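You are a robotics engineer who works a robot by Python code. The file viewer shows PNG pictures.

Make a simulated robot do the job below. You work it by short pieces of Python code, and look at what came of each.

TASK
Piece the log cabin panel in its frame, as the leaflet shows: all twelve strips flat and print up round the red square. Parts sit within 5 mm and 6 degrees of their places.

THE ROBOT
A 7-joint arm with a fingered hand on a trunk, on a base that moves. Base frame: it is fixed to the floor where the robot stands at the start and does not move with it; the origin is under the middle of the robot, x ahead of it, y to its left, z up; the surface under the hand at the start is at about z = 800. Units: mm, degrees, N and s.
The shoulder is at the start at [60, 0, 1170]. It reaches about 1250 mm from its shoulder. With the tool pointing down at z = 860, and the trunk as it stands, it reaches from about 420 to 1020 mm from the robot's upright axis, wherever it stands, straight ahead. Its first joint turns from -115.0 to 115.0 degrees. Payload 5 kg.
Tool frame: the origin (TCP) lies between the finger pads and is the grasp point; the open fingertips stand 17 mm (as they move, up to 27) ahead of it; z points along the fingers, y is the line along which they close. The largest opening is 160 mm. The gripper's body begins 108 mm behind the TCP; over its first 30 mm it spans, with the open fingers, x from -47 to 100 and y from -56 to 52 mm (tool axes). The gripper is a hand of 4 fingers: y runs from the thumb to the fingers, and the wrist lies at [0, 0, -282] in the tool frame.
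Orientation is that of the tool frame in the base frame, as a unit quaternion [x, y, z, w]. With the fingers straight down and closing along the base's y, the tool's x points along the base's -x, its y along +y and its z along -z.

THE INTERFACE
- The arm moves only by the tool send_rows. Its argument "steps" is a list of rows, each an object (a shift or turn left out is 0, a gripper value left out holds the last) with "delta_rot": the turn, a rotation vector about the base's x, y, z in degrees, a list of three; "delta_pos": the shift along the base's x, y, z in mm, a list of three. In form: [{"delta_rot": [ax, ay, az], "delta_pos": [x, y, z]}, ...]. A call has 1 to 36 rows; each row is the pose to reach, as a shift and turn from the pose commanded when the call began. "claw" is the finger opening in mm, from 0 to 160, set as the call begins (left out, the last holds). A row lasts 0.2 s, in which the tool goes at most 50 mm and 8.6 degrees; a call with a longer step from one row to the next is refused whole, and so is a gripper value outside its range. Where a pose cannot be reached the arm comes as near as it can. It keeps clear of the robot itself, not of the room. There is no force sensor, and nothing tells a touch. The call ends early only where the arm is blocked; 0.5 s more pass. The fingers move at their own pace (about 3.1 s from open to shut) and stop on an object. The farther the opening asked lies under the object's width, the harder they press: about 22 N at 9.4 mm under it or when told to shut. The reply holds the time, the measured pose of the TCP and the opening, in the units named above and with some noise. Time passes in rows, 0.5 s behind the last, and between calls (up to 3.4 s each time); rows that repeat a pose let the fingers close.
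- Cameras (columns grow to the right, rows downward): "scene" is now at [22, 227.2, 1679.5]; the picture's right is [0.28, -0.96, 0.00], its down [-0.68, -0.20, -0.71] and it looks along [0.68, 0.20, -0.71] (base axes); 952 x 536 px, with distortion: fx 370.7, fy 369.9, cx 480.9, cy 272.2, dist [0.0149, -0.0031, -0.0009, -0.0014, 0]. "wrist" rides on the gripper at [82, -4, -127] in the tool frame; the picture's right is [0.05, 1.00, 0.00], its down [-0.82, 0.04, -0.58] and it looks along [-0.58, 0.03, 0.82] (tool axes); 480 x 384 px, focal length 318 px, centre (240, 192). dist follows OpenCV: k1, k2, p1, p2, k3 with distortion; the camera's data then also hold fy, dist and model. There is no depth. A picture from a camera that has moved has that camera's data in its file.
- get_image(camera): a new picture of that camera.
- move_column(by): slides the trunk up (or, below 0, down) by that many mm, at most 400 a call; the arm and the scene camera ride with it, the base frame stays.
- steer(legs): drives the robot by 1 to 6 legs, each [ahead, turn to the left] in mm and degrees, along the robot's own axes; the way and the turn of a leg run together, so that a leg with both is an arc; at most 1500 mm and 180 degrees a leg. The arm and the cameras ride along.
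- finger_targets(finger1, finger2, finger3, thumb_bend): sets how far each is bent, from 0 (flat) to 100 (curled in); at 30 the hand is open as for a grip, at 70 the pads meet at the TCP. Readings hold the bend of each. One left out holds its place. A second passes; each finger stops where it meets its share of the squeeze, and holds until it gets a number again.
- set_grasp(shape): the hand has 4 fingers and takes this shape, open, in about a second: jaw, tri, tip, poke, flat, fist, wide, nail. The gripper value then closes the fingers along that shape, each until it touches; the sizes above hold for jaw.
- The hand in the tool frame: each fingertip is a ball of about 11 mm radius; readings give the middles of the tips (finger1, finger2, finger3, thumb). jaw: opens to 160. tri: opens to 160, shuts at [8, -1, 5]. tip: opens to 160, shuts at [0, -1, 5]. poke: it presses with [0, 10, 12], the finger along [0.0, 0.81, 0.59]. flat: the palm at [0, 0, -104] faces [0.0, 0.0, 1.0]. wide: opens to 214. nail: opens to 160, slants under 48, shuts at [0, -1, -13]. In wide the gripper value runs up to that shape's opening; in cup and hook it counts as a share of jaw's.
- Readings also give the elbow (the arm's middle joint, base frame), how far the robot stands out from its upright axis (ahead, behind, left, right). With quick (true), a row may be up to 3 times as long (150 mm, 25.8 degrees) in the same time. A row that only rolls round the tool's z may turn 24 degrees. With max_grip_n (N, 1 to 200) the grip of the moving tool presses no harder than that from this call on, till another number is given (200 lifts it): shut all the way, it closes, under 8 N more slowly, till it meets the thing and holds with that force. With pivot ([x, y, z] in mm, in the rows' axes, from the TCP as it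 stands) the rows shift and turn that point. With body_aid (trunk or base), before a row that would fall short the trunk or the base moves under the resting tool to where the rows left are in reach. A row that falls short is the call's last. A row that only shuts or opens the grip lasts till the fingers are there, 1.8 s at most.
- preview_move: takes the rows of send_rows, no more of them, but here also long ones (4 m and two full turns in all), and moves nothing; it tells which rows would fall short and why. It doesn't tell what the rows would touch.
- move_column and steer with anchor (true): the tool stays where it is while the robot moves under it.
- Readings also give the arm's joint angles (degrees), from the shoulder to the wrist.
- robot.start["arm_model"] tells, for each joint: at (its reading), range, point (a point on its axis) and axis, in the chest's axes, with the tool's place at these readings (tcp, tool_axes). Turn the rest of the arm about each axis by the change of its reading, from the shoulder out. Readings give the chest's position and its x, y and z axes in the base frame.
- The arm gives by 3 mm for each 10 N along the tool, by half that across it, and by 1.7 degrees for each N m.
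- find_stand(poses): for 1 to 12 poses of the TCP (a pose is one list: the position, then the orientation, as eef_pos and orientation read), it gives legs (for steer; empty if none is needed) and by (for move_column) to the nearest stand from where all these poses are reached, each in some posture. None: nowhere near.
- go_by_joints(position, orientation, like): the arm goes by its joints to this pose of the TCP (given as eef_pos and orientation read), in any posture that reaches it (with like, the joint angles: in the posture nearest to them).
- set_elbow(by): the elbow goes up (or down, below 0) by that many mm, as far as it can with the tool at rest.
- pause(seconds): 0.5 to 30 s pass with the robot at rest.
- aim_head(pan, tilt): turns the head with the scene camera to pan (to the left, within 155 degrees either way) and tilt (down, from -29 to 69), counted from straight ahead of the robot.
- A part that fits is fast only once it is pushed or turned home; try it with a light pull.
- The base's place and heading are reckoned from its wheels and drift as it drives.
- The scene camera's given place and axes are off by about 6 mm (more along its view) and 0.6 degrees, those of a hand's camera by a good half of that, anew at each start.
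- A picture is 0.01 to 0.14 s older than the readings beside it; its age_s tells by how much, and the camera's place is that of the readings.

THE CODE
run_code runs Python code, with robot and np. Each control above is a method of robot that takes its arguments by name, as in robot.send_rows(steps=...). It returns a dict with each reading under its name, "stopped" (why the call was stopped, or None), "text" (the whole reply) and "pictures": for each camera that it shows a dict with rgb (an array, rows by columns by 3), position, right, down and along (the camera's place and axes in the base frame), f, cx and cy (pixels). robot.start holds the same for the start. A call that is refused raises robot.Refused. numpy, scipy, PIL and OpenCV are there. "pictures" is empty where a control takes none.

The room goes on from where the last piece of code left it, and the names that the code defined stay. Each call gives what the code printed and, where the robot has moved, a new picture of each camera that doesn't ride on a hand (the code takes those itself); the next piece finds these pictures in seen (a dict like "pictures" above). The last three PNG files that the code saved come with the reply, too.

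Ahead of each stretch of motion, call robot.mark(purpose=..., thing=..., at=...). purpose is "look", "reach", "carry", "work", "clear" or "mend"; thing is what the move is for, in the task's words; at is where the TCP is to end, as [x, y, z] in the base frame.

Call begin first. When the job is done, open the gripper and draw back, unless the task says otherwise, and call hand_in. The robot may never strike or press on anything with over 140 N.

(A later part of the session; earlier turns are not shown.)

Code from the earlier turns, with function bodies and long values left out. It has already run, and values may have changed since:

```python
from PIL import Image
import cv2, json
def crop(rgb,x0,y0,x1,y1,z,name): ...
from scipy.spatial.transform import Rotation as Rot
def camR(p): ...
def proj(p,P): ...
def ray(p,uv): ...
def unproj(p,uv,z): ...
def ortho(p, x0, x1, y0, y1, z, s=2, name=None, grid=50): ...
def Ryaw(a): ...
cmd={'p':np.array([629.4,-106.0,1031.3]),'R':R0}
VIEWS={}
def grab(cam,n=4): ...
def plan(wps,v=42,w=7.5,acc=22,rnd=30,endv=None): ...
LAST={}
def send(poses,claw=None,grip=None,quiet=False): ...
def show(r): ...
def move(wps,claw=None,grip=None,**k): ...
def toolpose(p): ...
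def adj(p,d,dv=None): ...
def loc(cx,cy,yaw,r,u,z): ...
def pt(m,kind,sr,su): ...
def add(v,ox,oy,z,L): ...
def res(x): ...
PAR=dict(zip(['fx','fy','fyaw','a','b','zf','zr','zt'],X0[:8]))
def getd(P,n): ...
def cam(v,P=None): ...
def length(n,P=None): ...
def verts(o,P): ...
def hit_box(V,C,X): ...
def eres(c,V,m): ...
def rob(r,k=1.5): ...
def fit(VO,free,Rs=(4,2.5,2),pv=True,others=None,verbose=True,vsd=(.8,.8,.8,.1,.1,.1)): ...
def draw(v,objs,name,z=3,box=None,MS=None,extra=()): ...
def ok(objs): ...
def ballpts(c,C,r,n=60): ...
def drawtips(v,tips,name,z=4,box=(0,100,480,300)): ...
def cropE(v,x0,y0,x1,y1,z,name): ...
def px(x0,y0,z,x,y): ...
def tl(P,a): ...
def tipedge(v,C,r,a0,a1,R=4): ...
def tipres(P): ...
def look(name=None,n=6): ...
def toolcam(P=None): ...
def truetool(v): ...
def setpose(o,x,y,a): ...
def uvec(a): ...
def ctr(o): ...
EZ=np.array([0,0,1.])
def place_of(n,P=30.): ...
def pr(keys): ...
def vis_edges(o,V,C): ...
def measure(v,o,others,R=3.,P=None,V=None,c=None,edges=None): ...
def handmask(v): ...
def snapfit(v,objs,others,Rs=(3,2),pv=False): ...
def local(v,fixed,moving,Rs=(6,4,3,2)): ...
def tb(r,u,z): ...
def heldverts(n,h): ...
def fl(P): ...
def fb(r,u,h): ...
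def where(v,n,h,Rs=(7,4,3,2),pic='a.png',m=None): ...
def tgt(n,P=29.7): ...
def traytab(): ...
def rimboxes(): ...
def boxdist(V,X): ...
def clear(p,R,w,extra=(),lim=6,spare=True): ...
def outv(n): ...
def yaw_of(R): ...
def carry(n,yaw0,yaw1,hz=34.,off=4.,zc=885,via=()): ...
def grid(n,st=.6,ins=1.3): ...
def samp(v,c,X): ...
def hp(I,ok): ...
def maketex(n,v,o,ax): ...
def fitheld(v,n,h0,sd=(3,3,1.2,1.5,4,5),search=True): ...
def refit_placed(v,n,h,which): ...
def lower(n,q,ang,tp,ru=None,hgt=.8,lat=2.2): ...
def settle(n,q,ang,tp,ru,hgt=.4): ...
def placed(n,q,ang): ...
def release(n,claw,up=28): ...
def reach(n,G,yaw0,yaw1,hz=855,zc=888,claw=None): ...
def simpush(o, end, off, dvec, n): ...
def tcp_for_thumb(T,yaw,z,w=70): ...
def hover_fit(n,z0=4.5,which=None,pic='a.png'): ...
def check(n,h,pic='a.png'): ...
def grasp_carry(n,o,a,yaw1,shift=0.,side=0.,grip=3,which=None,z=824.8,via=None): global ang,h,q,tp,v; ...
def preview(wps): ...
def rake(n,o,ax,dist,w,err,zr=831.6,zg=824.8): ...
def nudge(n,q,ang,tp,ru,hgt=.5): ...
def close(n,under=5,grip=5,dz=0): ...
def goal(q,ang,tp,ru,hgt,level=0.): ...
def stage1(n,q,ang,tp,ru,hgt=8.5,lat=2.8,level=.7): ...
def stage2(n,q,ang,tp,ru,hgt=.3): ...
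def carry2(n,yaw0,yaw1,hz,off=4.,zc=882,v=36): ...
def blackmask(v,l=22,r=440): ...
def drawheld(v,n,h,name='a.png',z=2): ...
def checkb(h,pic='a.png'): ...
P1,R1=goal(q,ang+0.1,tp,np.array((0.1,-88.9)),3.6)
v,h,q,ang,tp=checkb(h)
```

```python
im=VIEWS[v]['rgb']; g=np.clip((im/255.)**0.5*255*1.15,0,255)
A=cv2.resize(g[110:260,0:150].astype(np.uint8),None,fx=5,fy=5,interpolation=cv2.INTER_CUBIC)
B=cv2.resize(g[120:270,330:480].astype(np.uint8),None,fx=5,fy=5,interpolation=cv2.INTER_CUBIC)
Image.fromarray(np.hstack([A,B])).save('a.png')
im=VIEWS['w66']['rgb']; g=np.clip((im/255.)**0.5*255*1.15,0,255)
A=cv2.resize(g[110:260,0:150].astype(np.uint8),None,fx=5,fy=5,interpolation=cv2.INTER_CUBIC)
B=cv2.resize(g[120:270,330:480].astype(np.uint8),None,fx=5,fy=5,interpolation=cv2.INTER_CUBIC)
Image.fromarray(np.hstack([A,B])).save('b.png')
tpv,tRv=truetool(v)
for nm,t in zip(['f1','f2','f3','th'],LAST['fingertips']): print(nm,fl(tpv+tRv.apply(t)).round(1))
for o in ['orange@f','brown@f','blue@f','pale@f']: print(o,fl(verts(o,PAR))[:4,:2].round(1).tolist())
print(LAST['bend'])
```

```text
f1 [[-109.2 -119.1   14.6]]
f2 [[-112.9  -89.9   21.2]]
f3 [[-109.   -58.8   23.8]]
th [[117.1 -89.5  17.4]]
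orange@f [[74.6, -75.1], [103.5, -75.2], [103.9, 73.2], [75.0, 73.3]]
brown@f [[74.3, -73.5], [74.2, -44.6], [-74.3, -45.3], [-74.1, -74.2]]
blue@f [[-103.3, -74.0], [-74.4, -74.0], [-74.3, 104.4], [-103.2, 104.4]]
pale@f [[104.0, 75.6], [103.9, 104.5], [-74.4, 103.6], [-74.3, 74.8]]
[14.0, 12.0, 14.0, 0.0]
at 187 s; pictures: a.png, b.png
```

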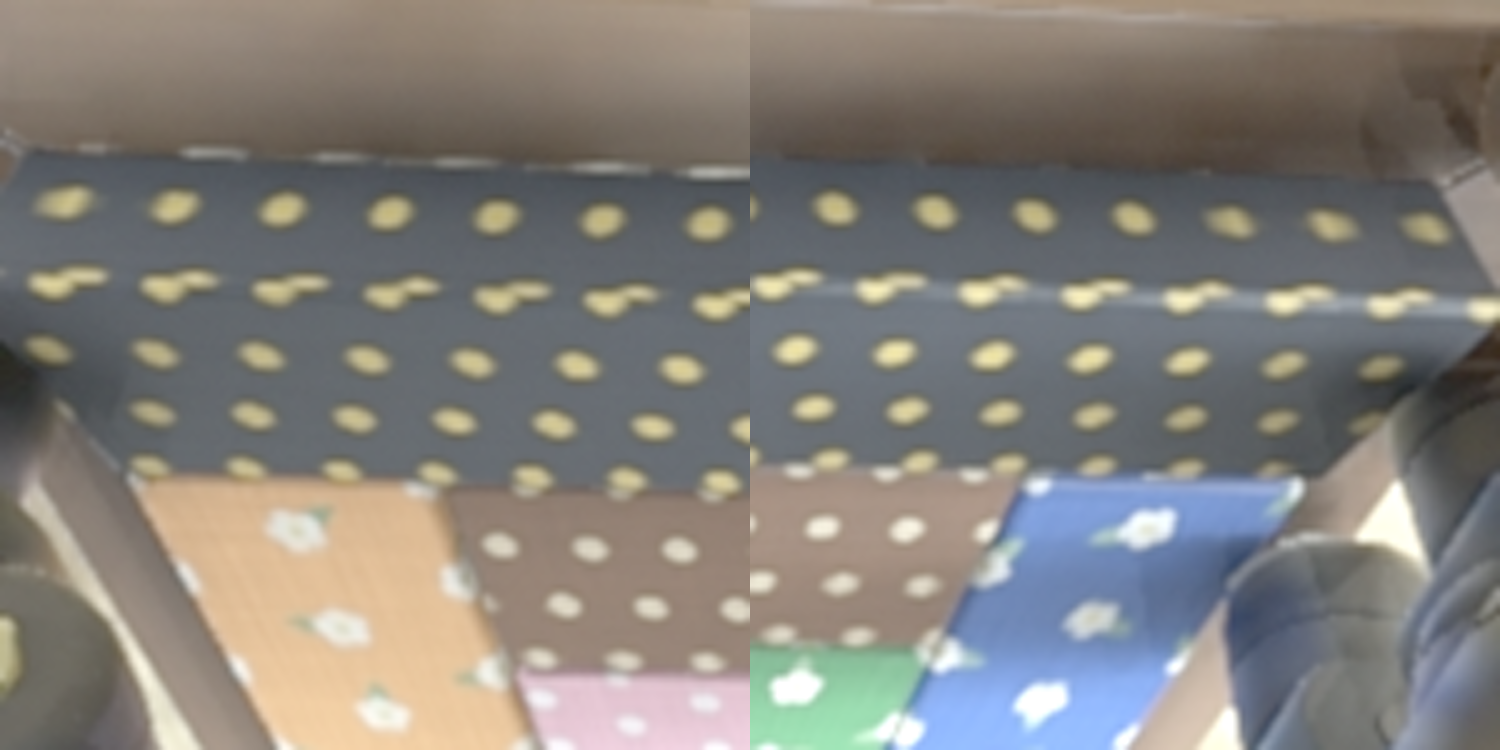

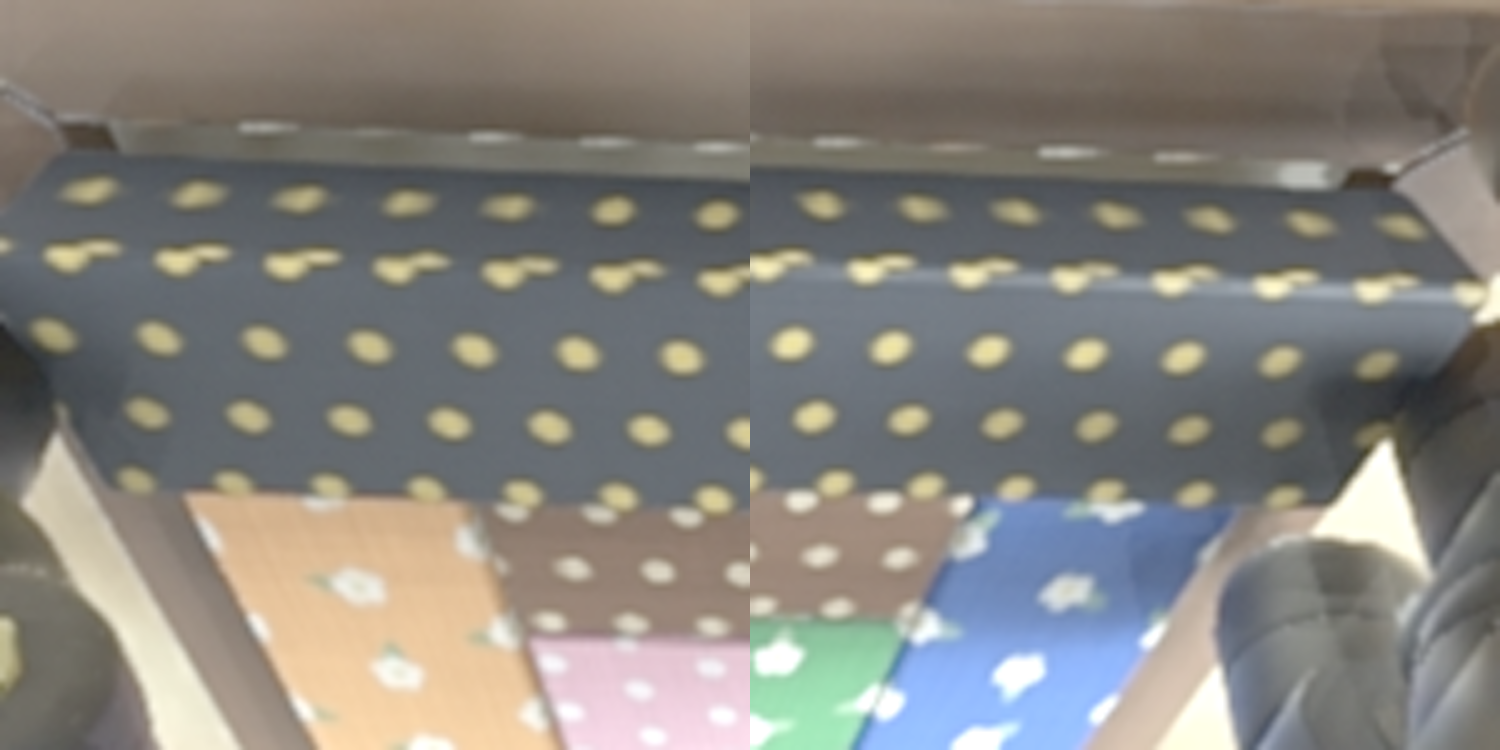

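```python
robot.mark(purpose='mend',thing='black strip',at=[float(x) for x in cmd['p'].round(1)])
r=send([(cmd['p']+EZ*2.5,cmd['R']),(cmd['p']+EZ*4.5,cmd['R'])])
def checkb(h,pic='a.png',sdr=5):
    v=look(); blackmask(v,22,440); VIEWS[v]['mask'][222:,418:]=True; VIEWS[v]['mask'][215:,:45]=True
    h,_=fitheld(v,'black',h,sd=(1,1,1,.7,sdr,2),search=False); h,_=fitheld(v,'black',h,sd=(1,1,1,.7,sdr,2),search=False); q,ang,tp,tR=where(v,'black',h,pic=pic); return v,h,q,ang,tp
v,h,q,ang,tp=checkb(h); print(q.round(2))
```

```text
t 188.2 pos [620.2, -39.8, 831.1] err [-1.5  1.  -1.4] rot err [0.11 0.23 0.34] w 215.4 tips [[29.9, 113.0, -7.3], [-0.1, 114.3, -8.7], [-30.6, 111.8, -6.7], [0.9, -114.0, -12.2]] J [30.9, 43.0, 29.2, 121.9, -46.4, 20.3, -81.1] chest [0.4, 0.3, 1169.5]
w69 tool [621.2 -40.3 831.4] err [-0.5  0.5 -1.1] [0.05 0.23 0.38]
held [-0.16  1.26 -7.    1.03 15.51 -0.03] ncc 0.97 sd [0.11 0.07 0.14 0.11 0.34 0.12]
held [-0.16  1.26 -7.    1.03 15.51 -0.03] ncc 0.97 sd [0.11 0.07 0.14 0.11 0.34 0.12]
w69 dv [ 0.13  1.   -0.57  0.07 -0.03 -0.09] err [-0.3  1.5 -1.6] | piece r,u [  0.2  -89.53] angle -0.14 bottom [2.6 7.2 8.9 4.3]
[[ 104.39  -74.41   16.63]
 [ 104.35 -102.92   21.22]
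 [-103.86 -102.39   22.9 ]
 [-103.83  -73.89   18.32]
 [ 104.27  -76.67    2.59]
 [ 104.23 -105.17    7.17]
 [-103.98 -104.65    8.85]
 [-103.95  -76.14    4.27]]
at 188 s; pictures: scene, a.png
```

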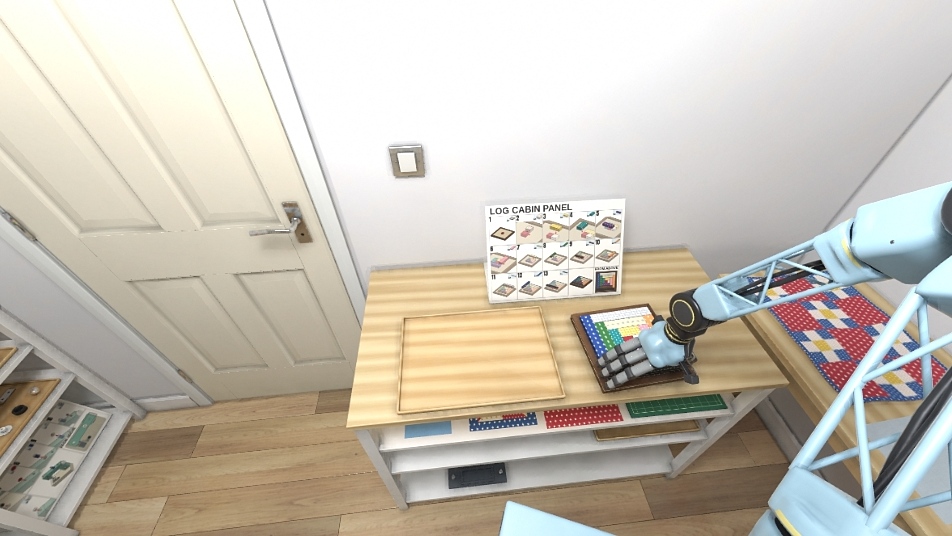

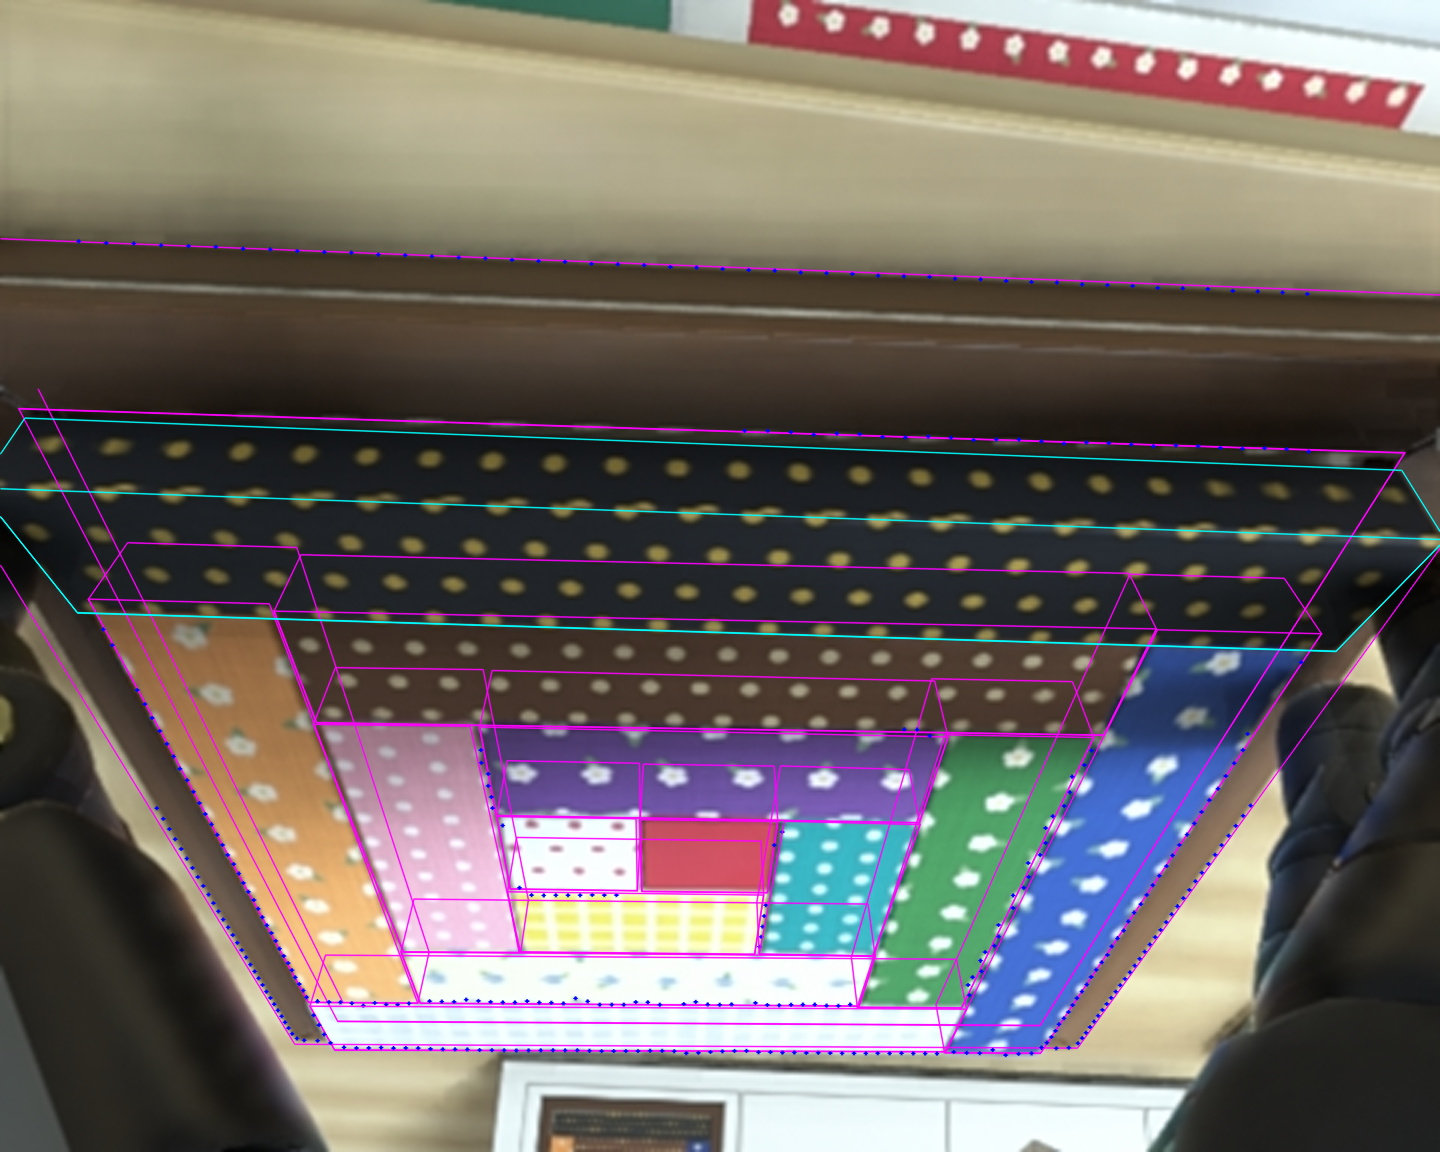

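```python
rax=fb(1,0,0)-fb(0,0,0); uax=fb(0,1,0)-fb(0,0,0)
cw=fb(*q.mean(0))
# near side (−u) down = rotation about +r by a positive angle?
dR=Rot.from_rotvec(rax*4.5,degrees=True); print('near side goes',dR.apply(-uax*30)[2].round(2))
if dR.apply(-uax)[2]>0: dR=dR.inv()
dR=Rot.from_euler('z',0.1,degrees=True)*dR
P1=cmd['p']+(cw+uax*1.3+EZ*0.5+dR.apply(tp-cw))-tp; R1=dR*cmd['R']
print((P1-cmd['p']).round(2))
r=move([(P1,R1)],v=14,w=2.5,acc=10)
v,h,q,ang,tp=checkb(h); print(q.round(2))
tpv,tRv=truetool(v)
for nm,t in zip(['f1','f2','f3','th'],LAST['fingertips']): print(nm,fl(tpv+tRv.apply(t)).round(1))
```

```text
near side goes -2.35
[1.16 0.57 0.64]
t 189.3 pos [623.4, -39.2, 833.3] err [0.5 1.1 0.1] rot err [ 0.09 -0.11 -0.11] w 218.9 tips [[29.8, 117.2, -10.1], [-0.1, 114.3, -8.7], [-30.5, 117.2, -9.0], [0.9, -114.0, -12.2]] J [30.4, 41.6, 26.8, 124.5, -48.6, 13.0, -79.2] chest [0.3, 0.3, 1169.6]
w70 tool [623.4 -39.3 835.1] err [0.5 1.  1.9] [-0.07 -0.31 -0.01]
held [ 0.4   1.54 -6.02  0.75 21.2   0.  ] ncc 0.97 sd [0.11 0.07 0.14 0.11 0.29 0.12]
held [ 0.4   1.54 -6.02  0.74 21.2   0.  ] ncc 0.97 sd [0.11 0.07 0.14 0.11 0.29 0.12]
w70 dv [ 0.32  0.84 -1.84  0.04  0.17 -0.15] err [ 0.6  1.6 -0.2] | piece r,u [  0.11 -88.44] angle -0.44 bottom [ 3.2  8.2 10.   5. ]
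[[ 104.37  -73.78   17.18]
 [ 104.2  -102.21   22.23]
 [-104.01 -100.6    24.05]
 [-103.84  -72.17   19.  ]
 [ 104.23  -76.27    3.17]
 [ 104.06 -104.7     8.22]
 [-104.15 -103.09   10.04]
 [-103.98  -74.66    4.99]]
f1 [[-115.7 -115.9   21.5]]
f2 [[-112.5  -86.4   25.8]]
f3 [[-115.   -56.6   32. ]]
th [[115.8 -89.8  24.1]]
at 189 s; pictures: scene, a.png
```

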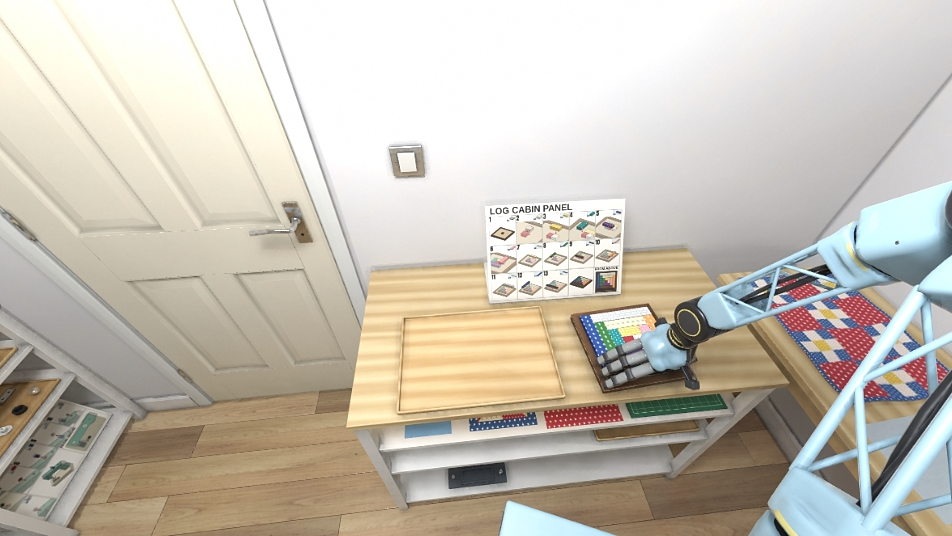

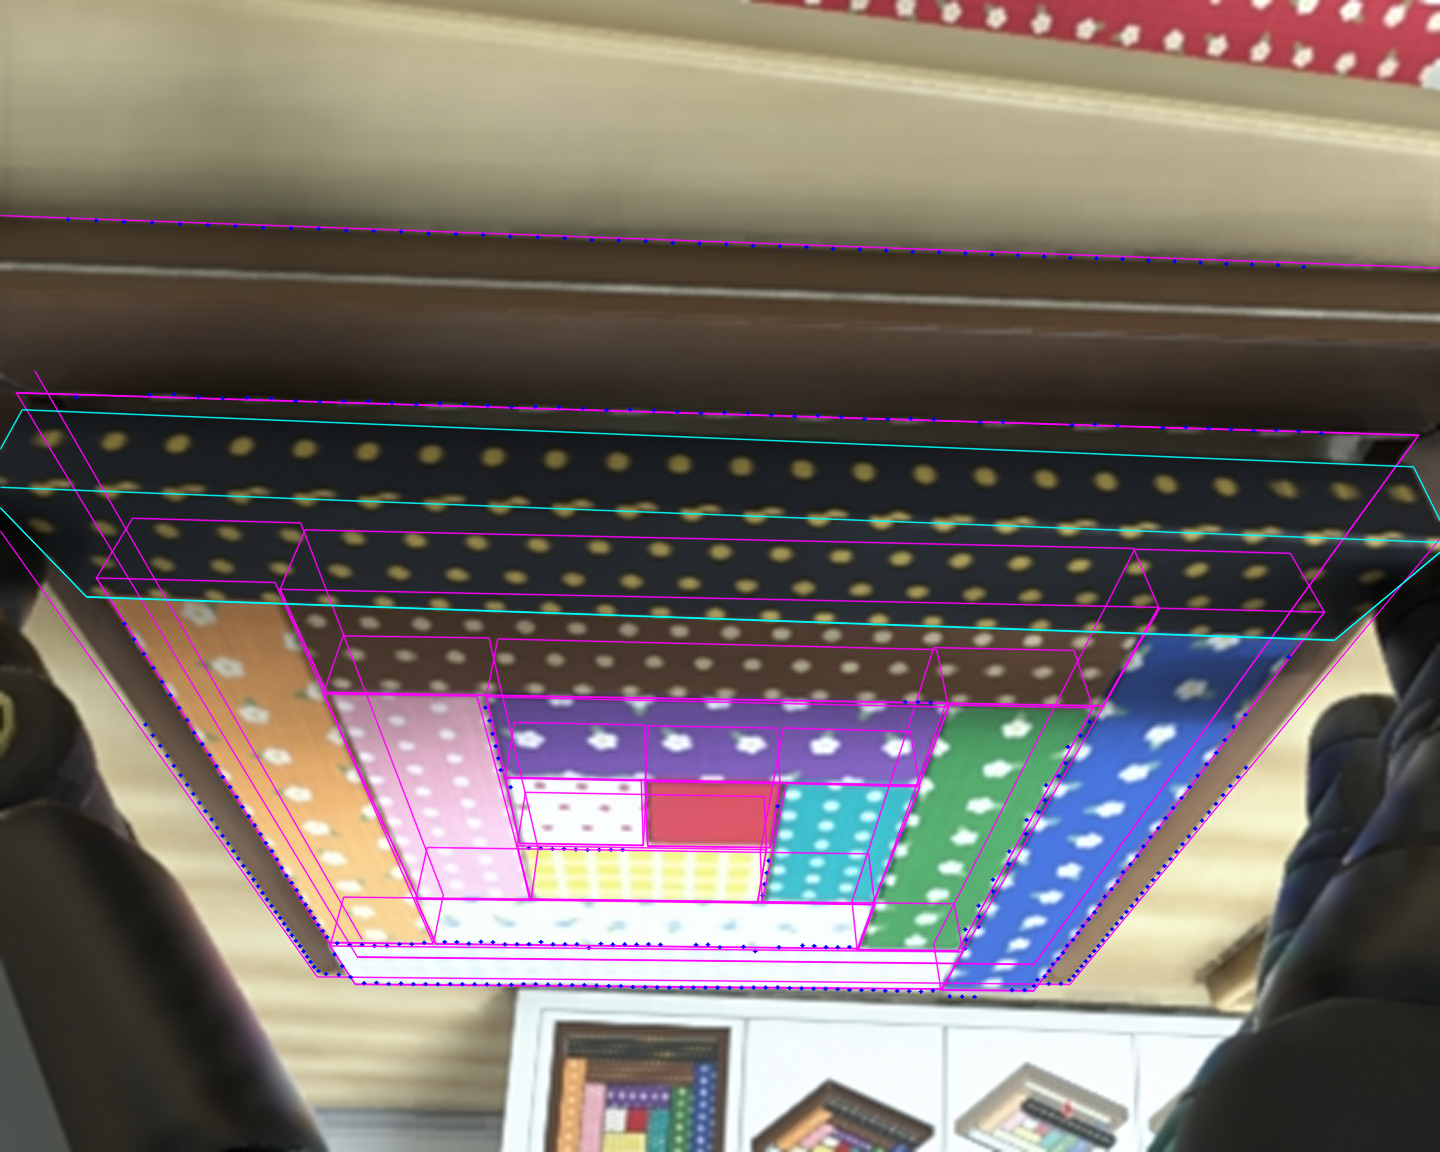

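```python
piv=fb(-80,-88,20); dR=Rot.from_euler('z',0.33,degrees=True)
P1=cmd['p']+(piv+dR.apply(tp-piv))-tp; R1=dR*cmd['R']; print((P1-cmd['p']).round(2))
robot.mark(purpose='carry',thing='black strip',at=[float(x) for x in (P1-EZ*4.8).round(1)])
r=send([(P1-EZ*0.8,R1),(P1-EZ*2.8,R1),(P1-EZ*4.8,R1)])
v,h,q,ang,tp=checkb(h,sdr=8); print(q.round(2))
tpv,tRv=truetool(v)
for nm,t in zip(['f1','f2','f3','th'],LAST['fingertips']): print(nm,fl(tpv+tRv.apply(t)).round(1))
```

```text
[0.42 0.22 0.  ]
t 190.3 pos [624.0, -39.0, 829.5] err [0.7 1.1 1.1] rot err [-0.13 -0.41  0.11] w 223.3 tips [[29.1, 121.0, -12.0], [-0.1, 114.3, -8.7], [-29.8, 118.2, -8.7], [0.9, -114.0, -12.2]] J [29.5, 41.8, 25.8, 124.5, -49.3, 12.3, -79.1] chest [0.3, 0.4, 1169.7]
w71 tool [623.1 -40.3 829.8] err [-0.1 -0.2  1.4] [-0.18 -0.3   0.13]
held [-1.000e-02  1.310e+00 -6.630e+00  9.700e-01  2.413e+01  0.000e+00] ncc 0.97 sd [0.11 0.07 0.14 0.1  0.27 0.12]
held [-1.000e-02  1.310e+00 -6.630e+00  9.700e-01  2.413e+01 -0.000e+00] ncc 0.97 sd [0.11 0.07 0.14 0.1  0.27 0.12]
w71 dv [-0.69  1.3  -1.39  0.06 -0.04 -0.1 ] err [-0.7  1.   0.2] | piece r,u [  0.35 -89.51] angle 0.1 bottom [-0.4  6.   6.4 -0. ]
[[ 1.0444e+02 -7.3660e+01  1.3470e+01]
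 [ 1.0450e+02 -1.0181e+02  1.9900e+01]
 [-1.0372e+02 -1.0219e+02  2.0290e+01]
 [-1.0379e+02 -7.4040e+01  1.3860e+01]
 [ 1.0442e+02 -7.6830e+01 -4.0000e-01]
 [ 1.0448e+02 -1.0498e+02  6.0300e+00]
 [-1.0374e+02 -1.0536e+02  6.4200e+00]
 [-1.0381e+02 -7.7210e+01 -1.0000e-02]]
f1 [[-119.3 -117.7   18.7]]
f2 [[-112.6  -88.4   21. ]]
f3 [[-116.4  -59.3   26.9]]
th [[115.7 -89.7  20. ]]
at 190 s; pictures: scene, a.png
```

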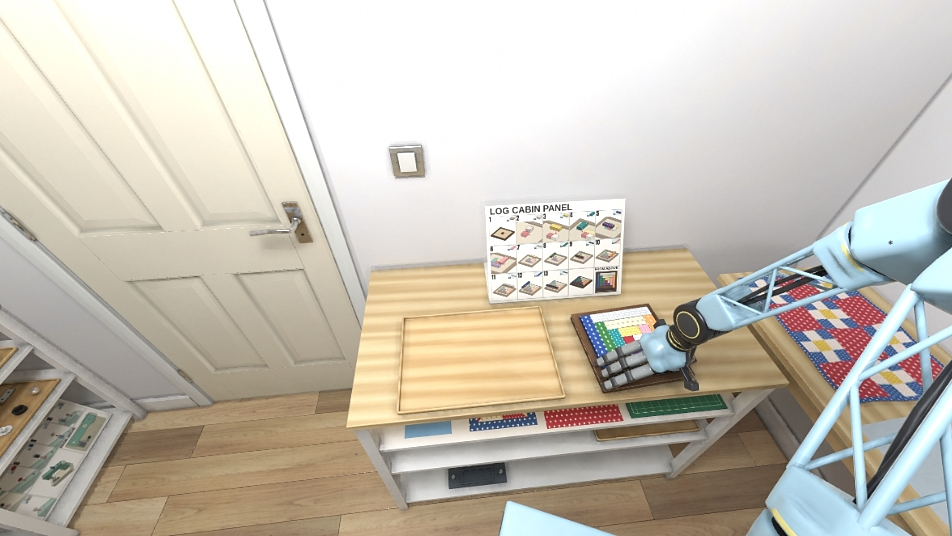

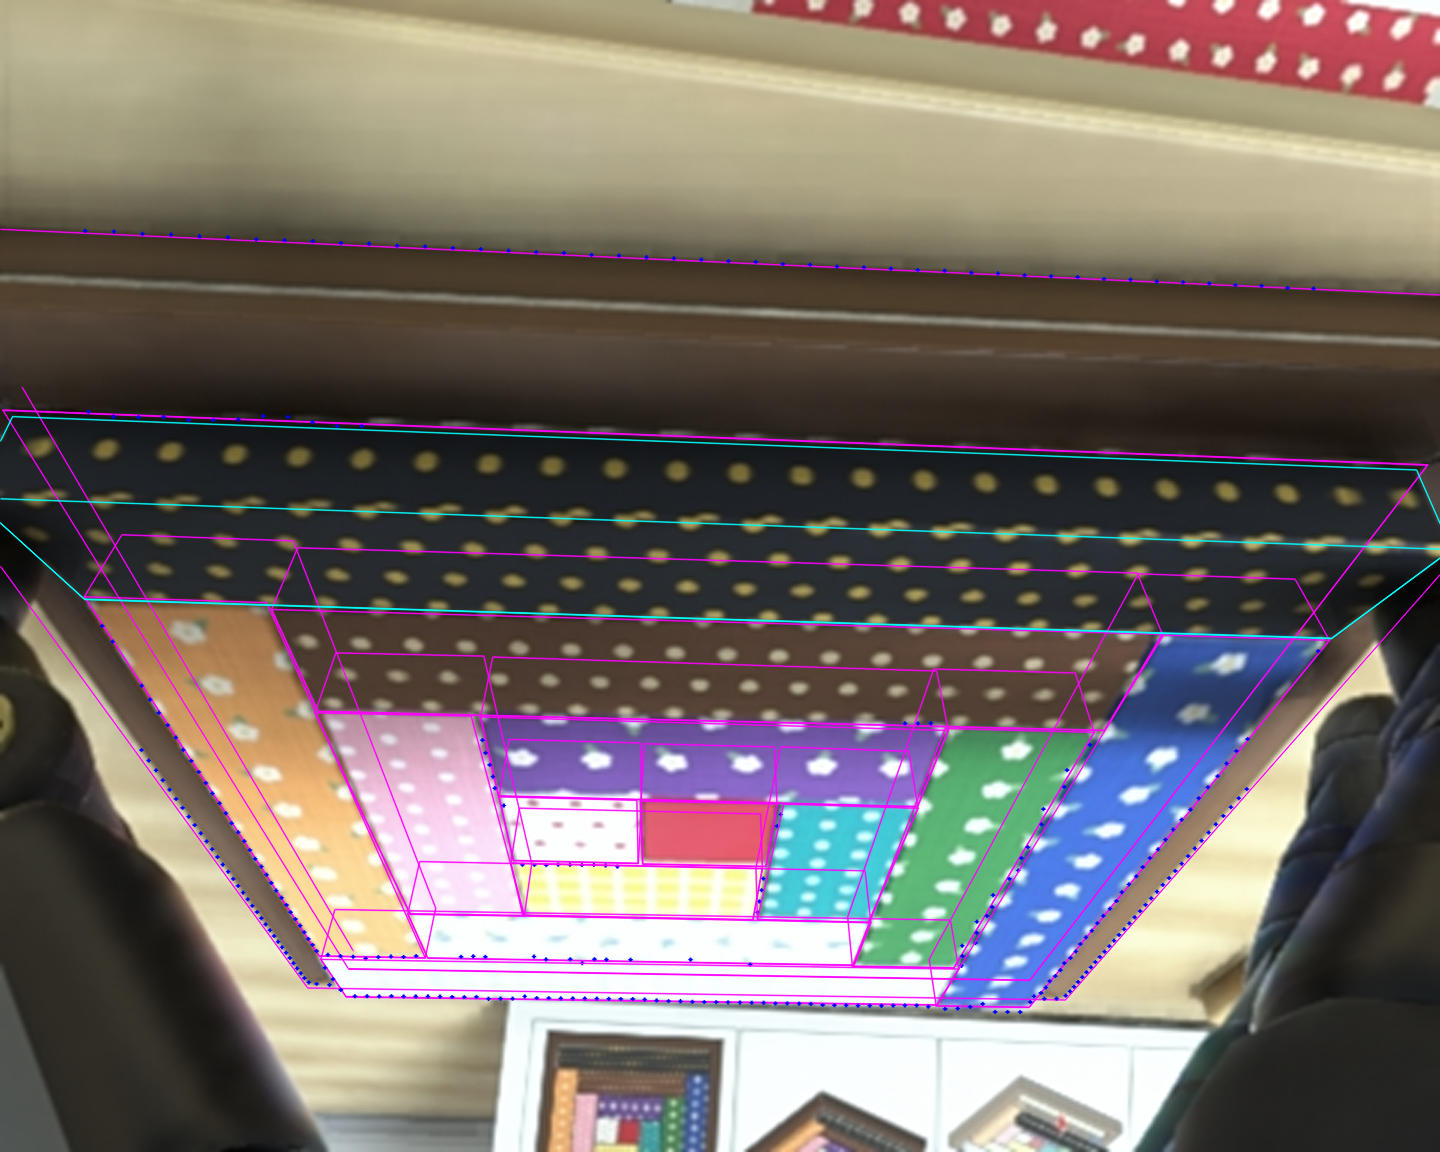

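```python
np.set_printoptions(suppress=True)
robot.mark(purpose='mend',thing='black strip',at=[float(x) for x in (cmd['p']+EZ*2.8-uax*1.4).round(1)])
dR=Rot.from_euler('z',0.2,degrees=True)
P1=cmd['p']+EZ*2.8-uax*1.4; R1=dR*cmd['R']
r=send([(cmd['p']+EZ*1.6-uax*.5,R1),(P1,R1)])
v,h,q,ang,tp=checkb(h,sdr=10); print(q.round(2)); print('top centre',q[:4].mean(0).round(2))
tpv,tRv=truetool(v)
for nm,t in zip(['f1','f2','f3','th'],LAST['fingertips']): print(nm,fl(tpv+tRv.apply(t)).round(1))
```

```text
t 191.0 pos [621.2, -39.2, 831.5] err [-0.8  1.5  0.3] rot err [ 0.05 -0.26  0.19] w 223.3 tips [[29.1, 121.0, -12.0], [-0.1, 114.3, -8.7], [-29.8, 118.2, -8.7], [0.9, -114.0, -12.2]] J [30.1, 41.7, 26.3, 124.7, -49.1, 12.5, -79.4] chest [0.4, 0.3, 1169.6]
w72 tool [622.1 -39.7 831.8] err [0.  0.9 0.6] [-0.21 -0.34 -0.01]
held [ 0.31  1.17 -6.07  0.97 22.76 -0.03] ncc 0.97 sd [0.11 0.07 0.14 0.11 0.28 0.12]
held [ 0.31  1.17 -6.07  0.97 22.76 -0.04] ncc 0.97 sd [0.11 0.07 0.14 0.11 0.28 0.12]
w72 dv [-0.55  0.54 -1.8   0.12  0.07 -0.12] err [-0.6  1.5 -1.3] | piece r,u [  0.09 -90.62] angle 0.17 bottom [0.5 6.3 6.9 1.1]
[[ 104.17  -74.74   14.45]
 [ 104.27 -103.03   20.24]
 [-103.95 -103.64   20.86]
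 [-104.05  -75.36   15.08]
 [ 104.13  -77.59    0.51]
 [ 104.24 -105.88    6.29]
 [-103.99 -106.49    6.92]
 [-104.09  -78.21    1.14]]
top centre [  0.11 -89.19  17.66]
f1 [[-119.6 -118.9   20.3]]
f2 [[-112.9  -89.6   22.6]]
f3 [[-116.8  -60.4   28.4]]
th [[115.4 -90.7  21.3]]
at 191 s; pictures: scene, a.png
```

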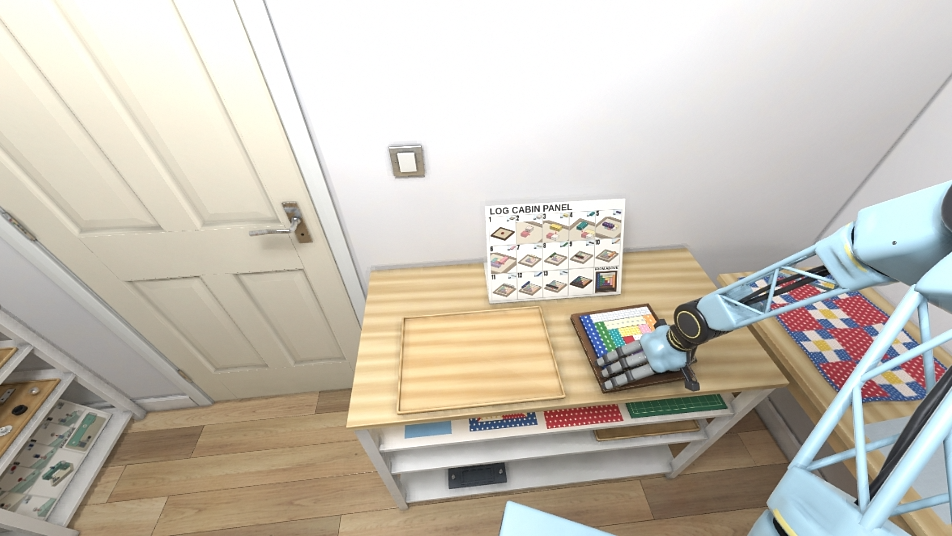

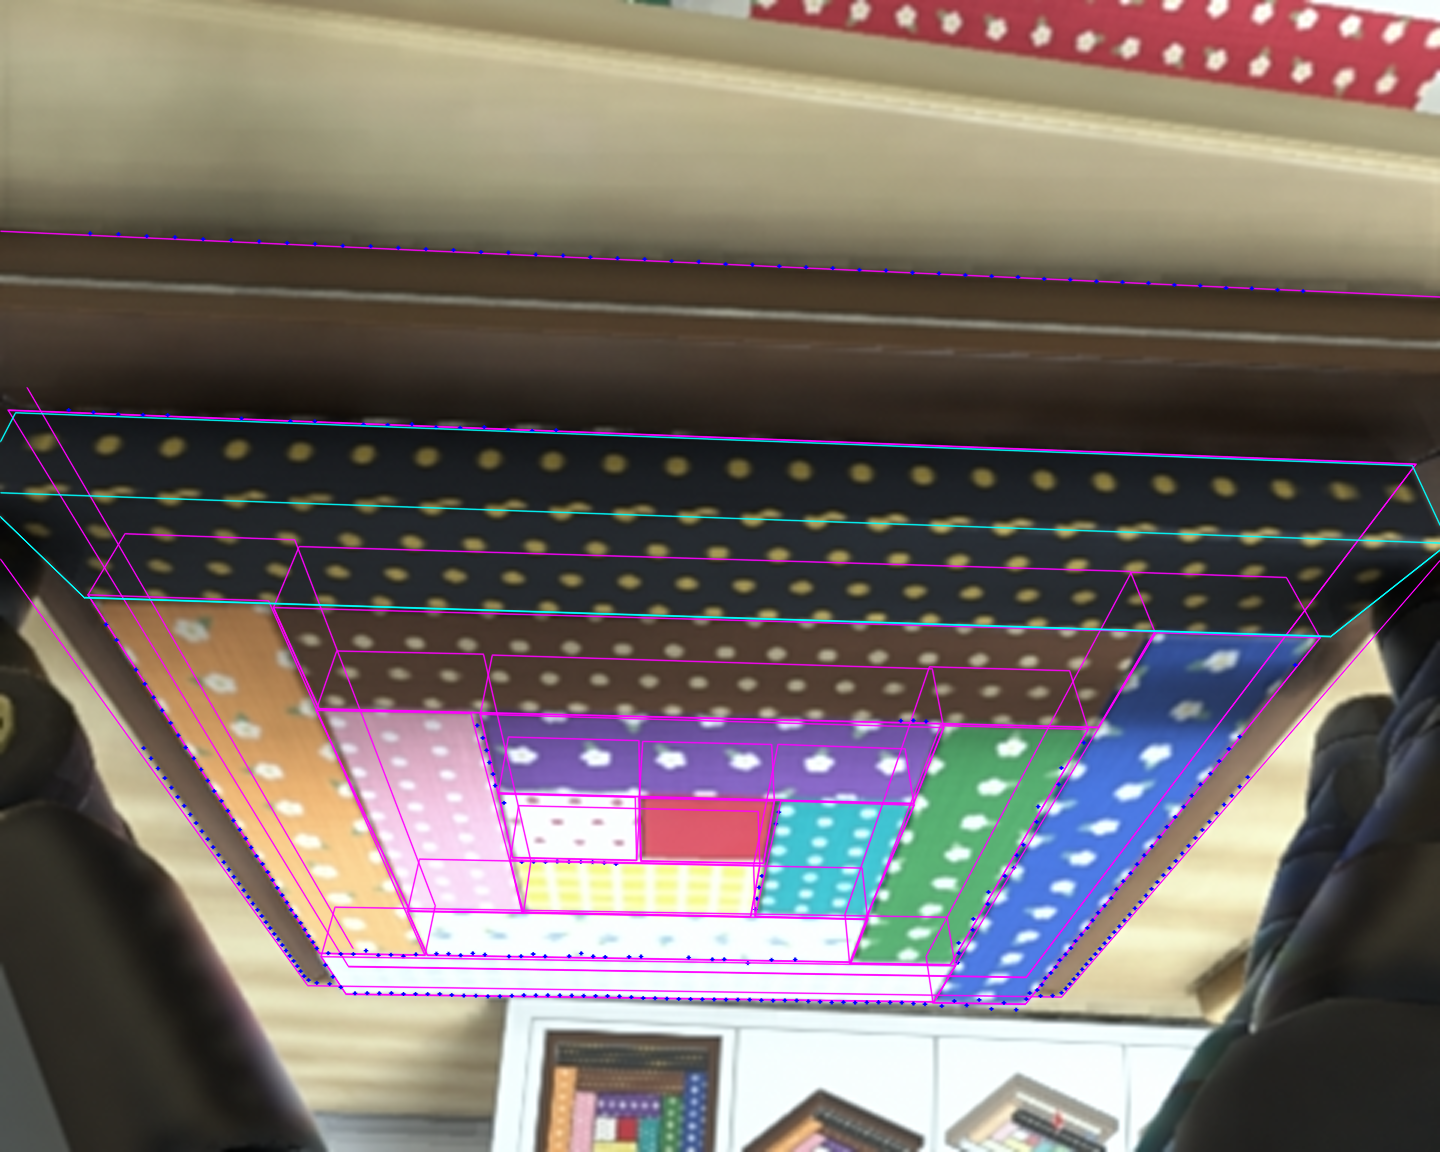

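```python
dR=Rot.from_euler('z',-0.1,degrees=True)
P1=cmd['p']+EZ*2.6+uax*.3; R1=dR*cmd['R']
r=send([(P1,R1)])
v,h,q,ang,tp=checkb(h,sdr=10); print(q.round(2)); print('top centre',q[:4].mean(0).round(2))
tpv,tRv=truetool(v)
for nm,t in zip(['f1','f2','f3','th'],LAST['fingertips']): print(nm,fl(tpv+tRv.apply(t)).round(1))
```

```text
t 191.6 pos [620.2, -39.1, 832.6] err [-2.1  1.4 -1.2] rot err [-0.05 -0.27  0.03] w 223.0 tips [[29.1, 121.0, -12.0], [-0.1, 114.3, -8.7], [-29.8, 118.2, -8.7], [0.9, -114.0, -12.2]] J [30.5, 41.6, 26.8, 124.7, -48.9, 12.8, -79.6] chest [0.4, 0.4, 1169.6]
w73 tool [621.5 -41.  832.7] err [-0.8 -0.4 -1.1] [-0.02 -0.08  0.04]
held [ 0.53  1.42 -5.45  0.63 21.07  0.03] ncc 0.97 sd [0.11 0.07 0.14 0.11 0.29 0.12]
held [ 0.53  1.42 -5.45  0.63 21.07  0.03] ncc 0.97 sd [0.11 0.07 0.14 0.11 0.29 0.12]
w73 dv [-0.36  1.03 -0.84  0.14 -0.07 -0.13] err [-1.   0.7 -1.7] | piece r,u [  0.41 -90.91] angle 0.03 bottom [1.3 6.3 9.  4. ]
[[ 104.56  -75.4    15.36]
 [ 104.64 -103.85   20.32]
 [-103.57 -103.97   23.  ]
 [-103.65  -75.52   18.04]
 [ 104.38  -77.85    1.34]
 [ 104.46 -106.29    6.3 ]
 [-103.75 -106.41    8.98]
 [-103.83  -77.97    4.03]]
top centre [  0.5  -89.69  19.18]
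f1 [[-119.  -119.1   22.9]]
f2 [[-112.3  -89.8   25.2]]
f3 [[-116.1  -60.7   31. ]]
th [[116.  -91.2  23. ]]
at 192 s; pictures: scene, a.png
```

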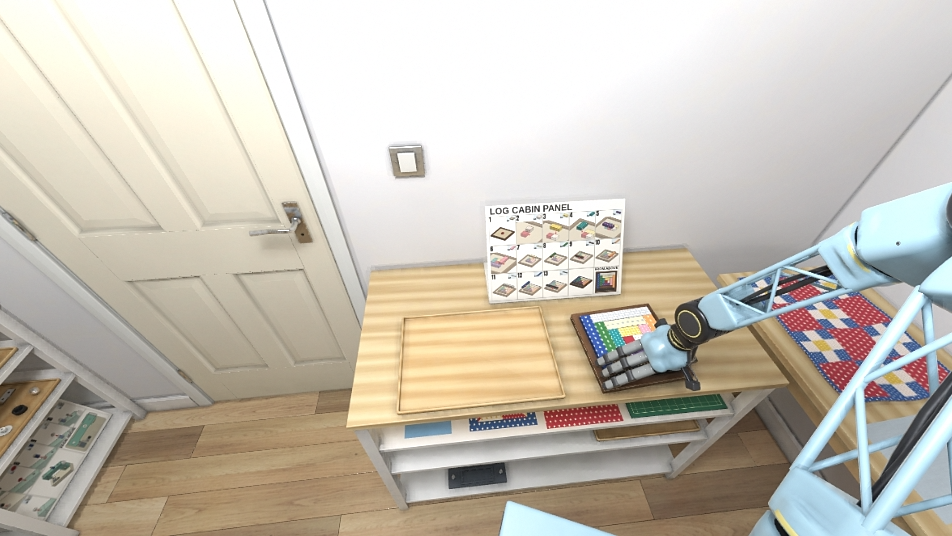

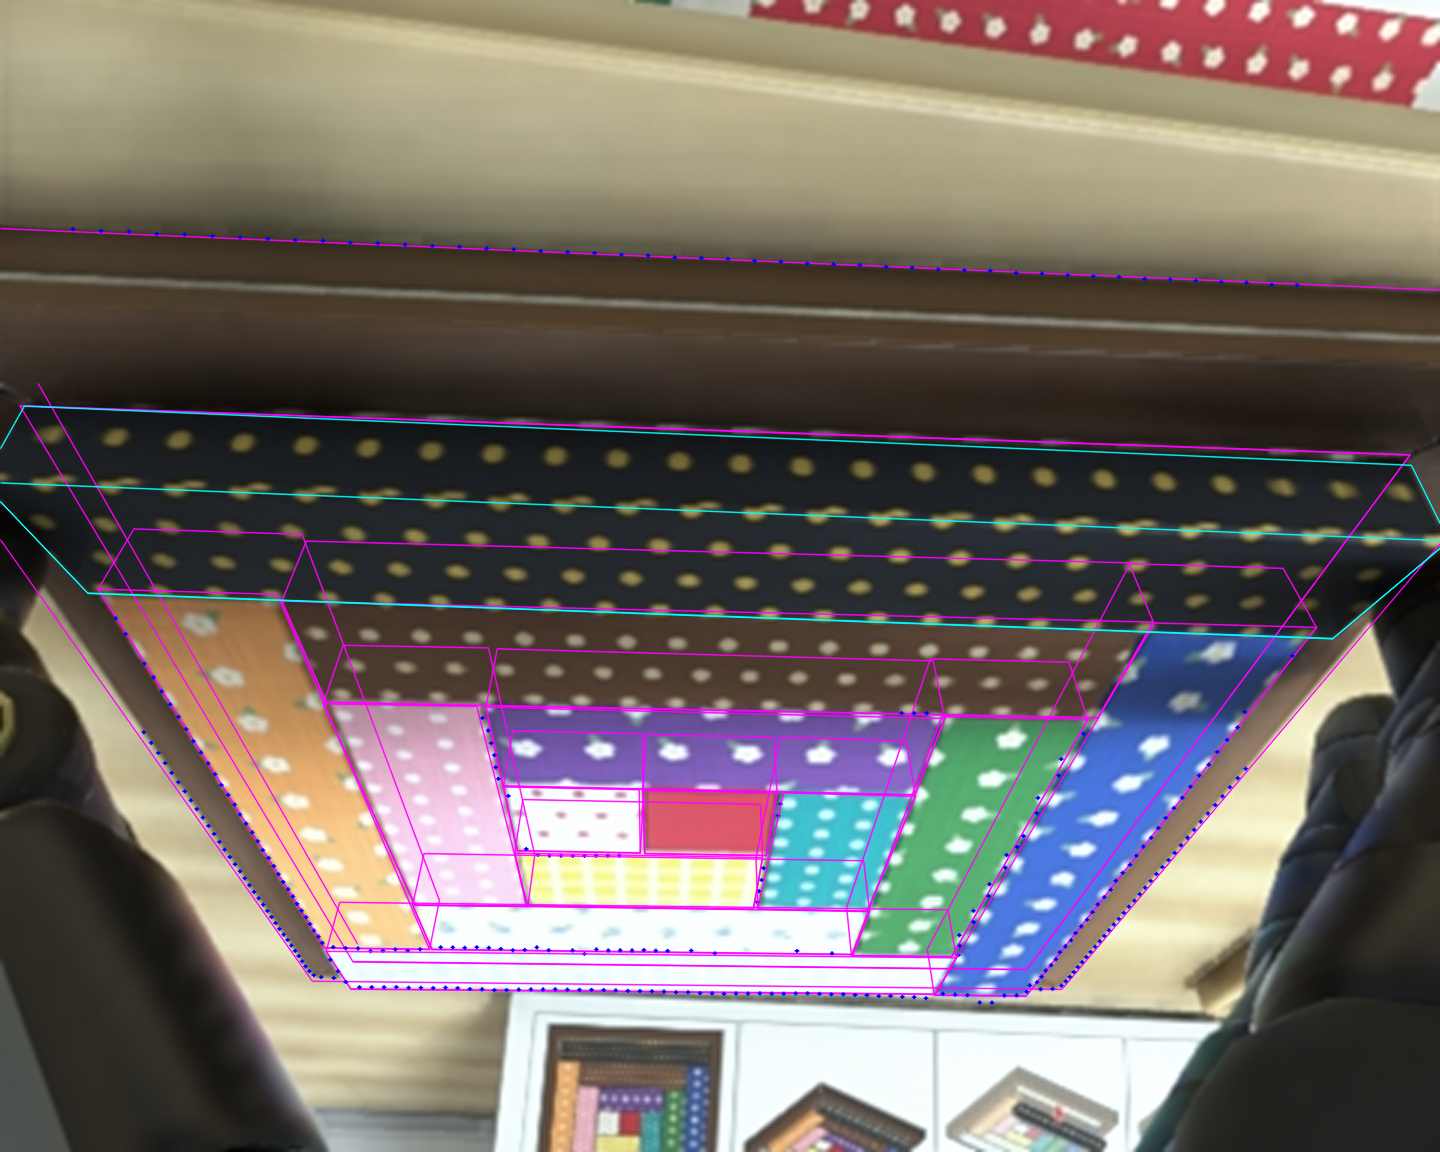

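```python
P1=cmd['p']+uax*1.9+EZ*0.2; R1=cmd['R']
robot.mark(purpose='carry',thing='black strip',at=[float(x) for x in (P1-EZ*4).round(1)])
r=send([(P1,R1)])
v,h,q,ang,tp=checkb(h,sdr=10); print(q.round(2)); print('top centre',q[:4].mean(0).round(2))
tpv,tRv=truetool(v)
for nm,t in zip(['f1','f2','f3','th'],LAST['fingertips']): print(nm,fl(tpv+tRv.apply(t)).round(1))
```

```text
t 192.2 pos [623.7, -38.5, 833.9] err [-0.3  1.2 -0.1] rot err [-0.05 -0.27  0.03] w 225.1 tips [[30.5, 124.4, -14.6], [-0.1, 114.3, -8.7], [-30.3, 119.2, -11.6], [-0.4, -114.7, -11.2]] J [30.5, 41.7, 27.0, 124.4, -48.7, 13.2, -79.6] chest [0.4, 0.4, 1169.6]
w74 tool [624.7 -38.8 834.3] err [0.7 0.9 0.3] [ 0.01 -0.18  0.04]
held [ 1.51  1.19 -4.45  0.03 25.74  0.35] ncc 0.97 sd [0.1  0.07 0.14 0.11 0.26 0.12]
held [ 1.52  1.19 -4.45  0.03 25.75  0.35] ncc 0.97 sd [0.1  0.07 0.14 0.11 0.26 0.12]
w74 dv [-0.22  0.74 -1.42  0.02  0.04 -0.12] err [ 0.5  1.5 -1.2] | piece r,u [  0.41 -88.71] angle -0.27 bottom [-1.   6.3 10.9  3.6]
[[ 104.64  -73.44   12.8 ]
 [ 104.67 -101.38   20.08]
 [-103.5  -100.39   24.65]
 [-103.53  -72.45   17.37]
 [ 104.32  -77.03   -0.96]
 [ 104.35 -104.97    6.32]
 [-103.82 -103.98   10.88]
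 [-103.85  -76.04    3.6 ]]
top centre [  0.57 -86.92  18.73]
f1 [[-122.5 -117.5   25.9]]
f2 [[-112.4  -86.3   25.8]]
f3 [[-117.2  -57.2   34.6]]
th [[116.6 -86.2  23.1]]
at 192 s; pictures: scene, a.png
```

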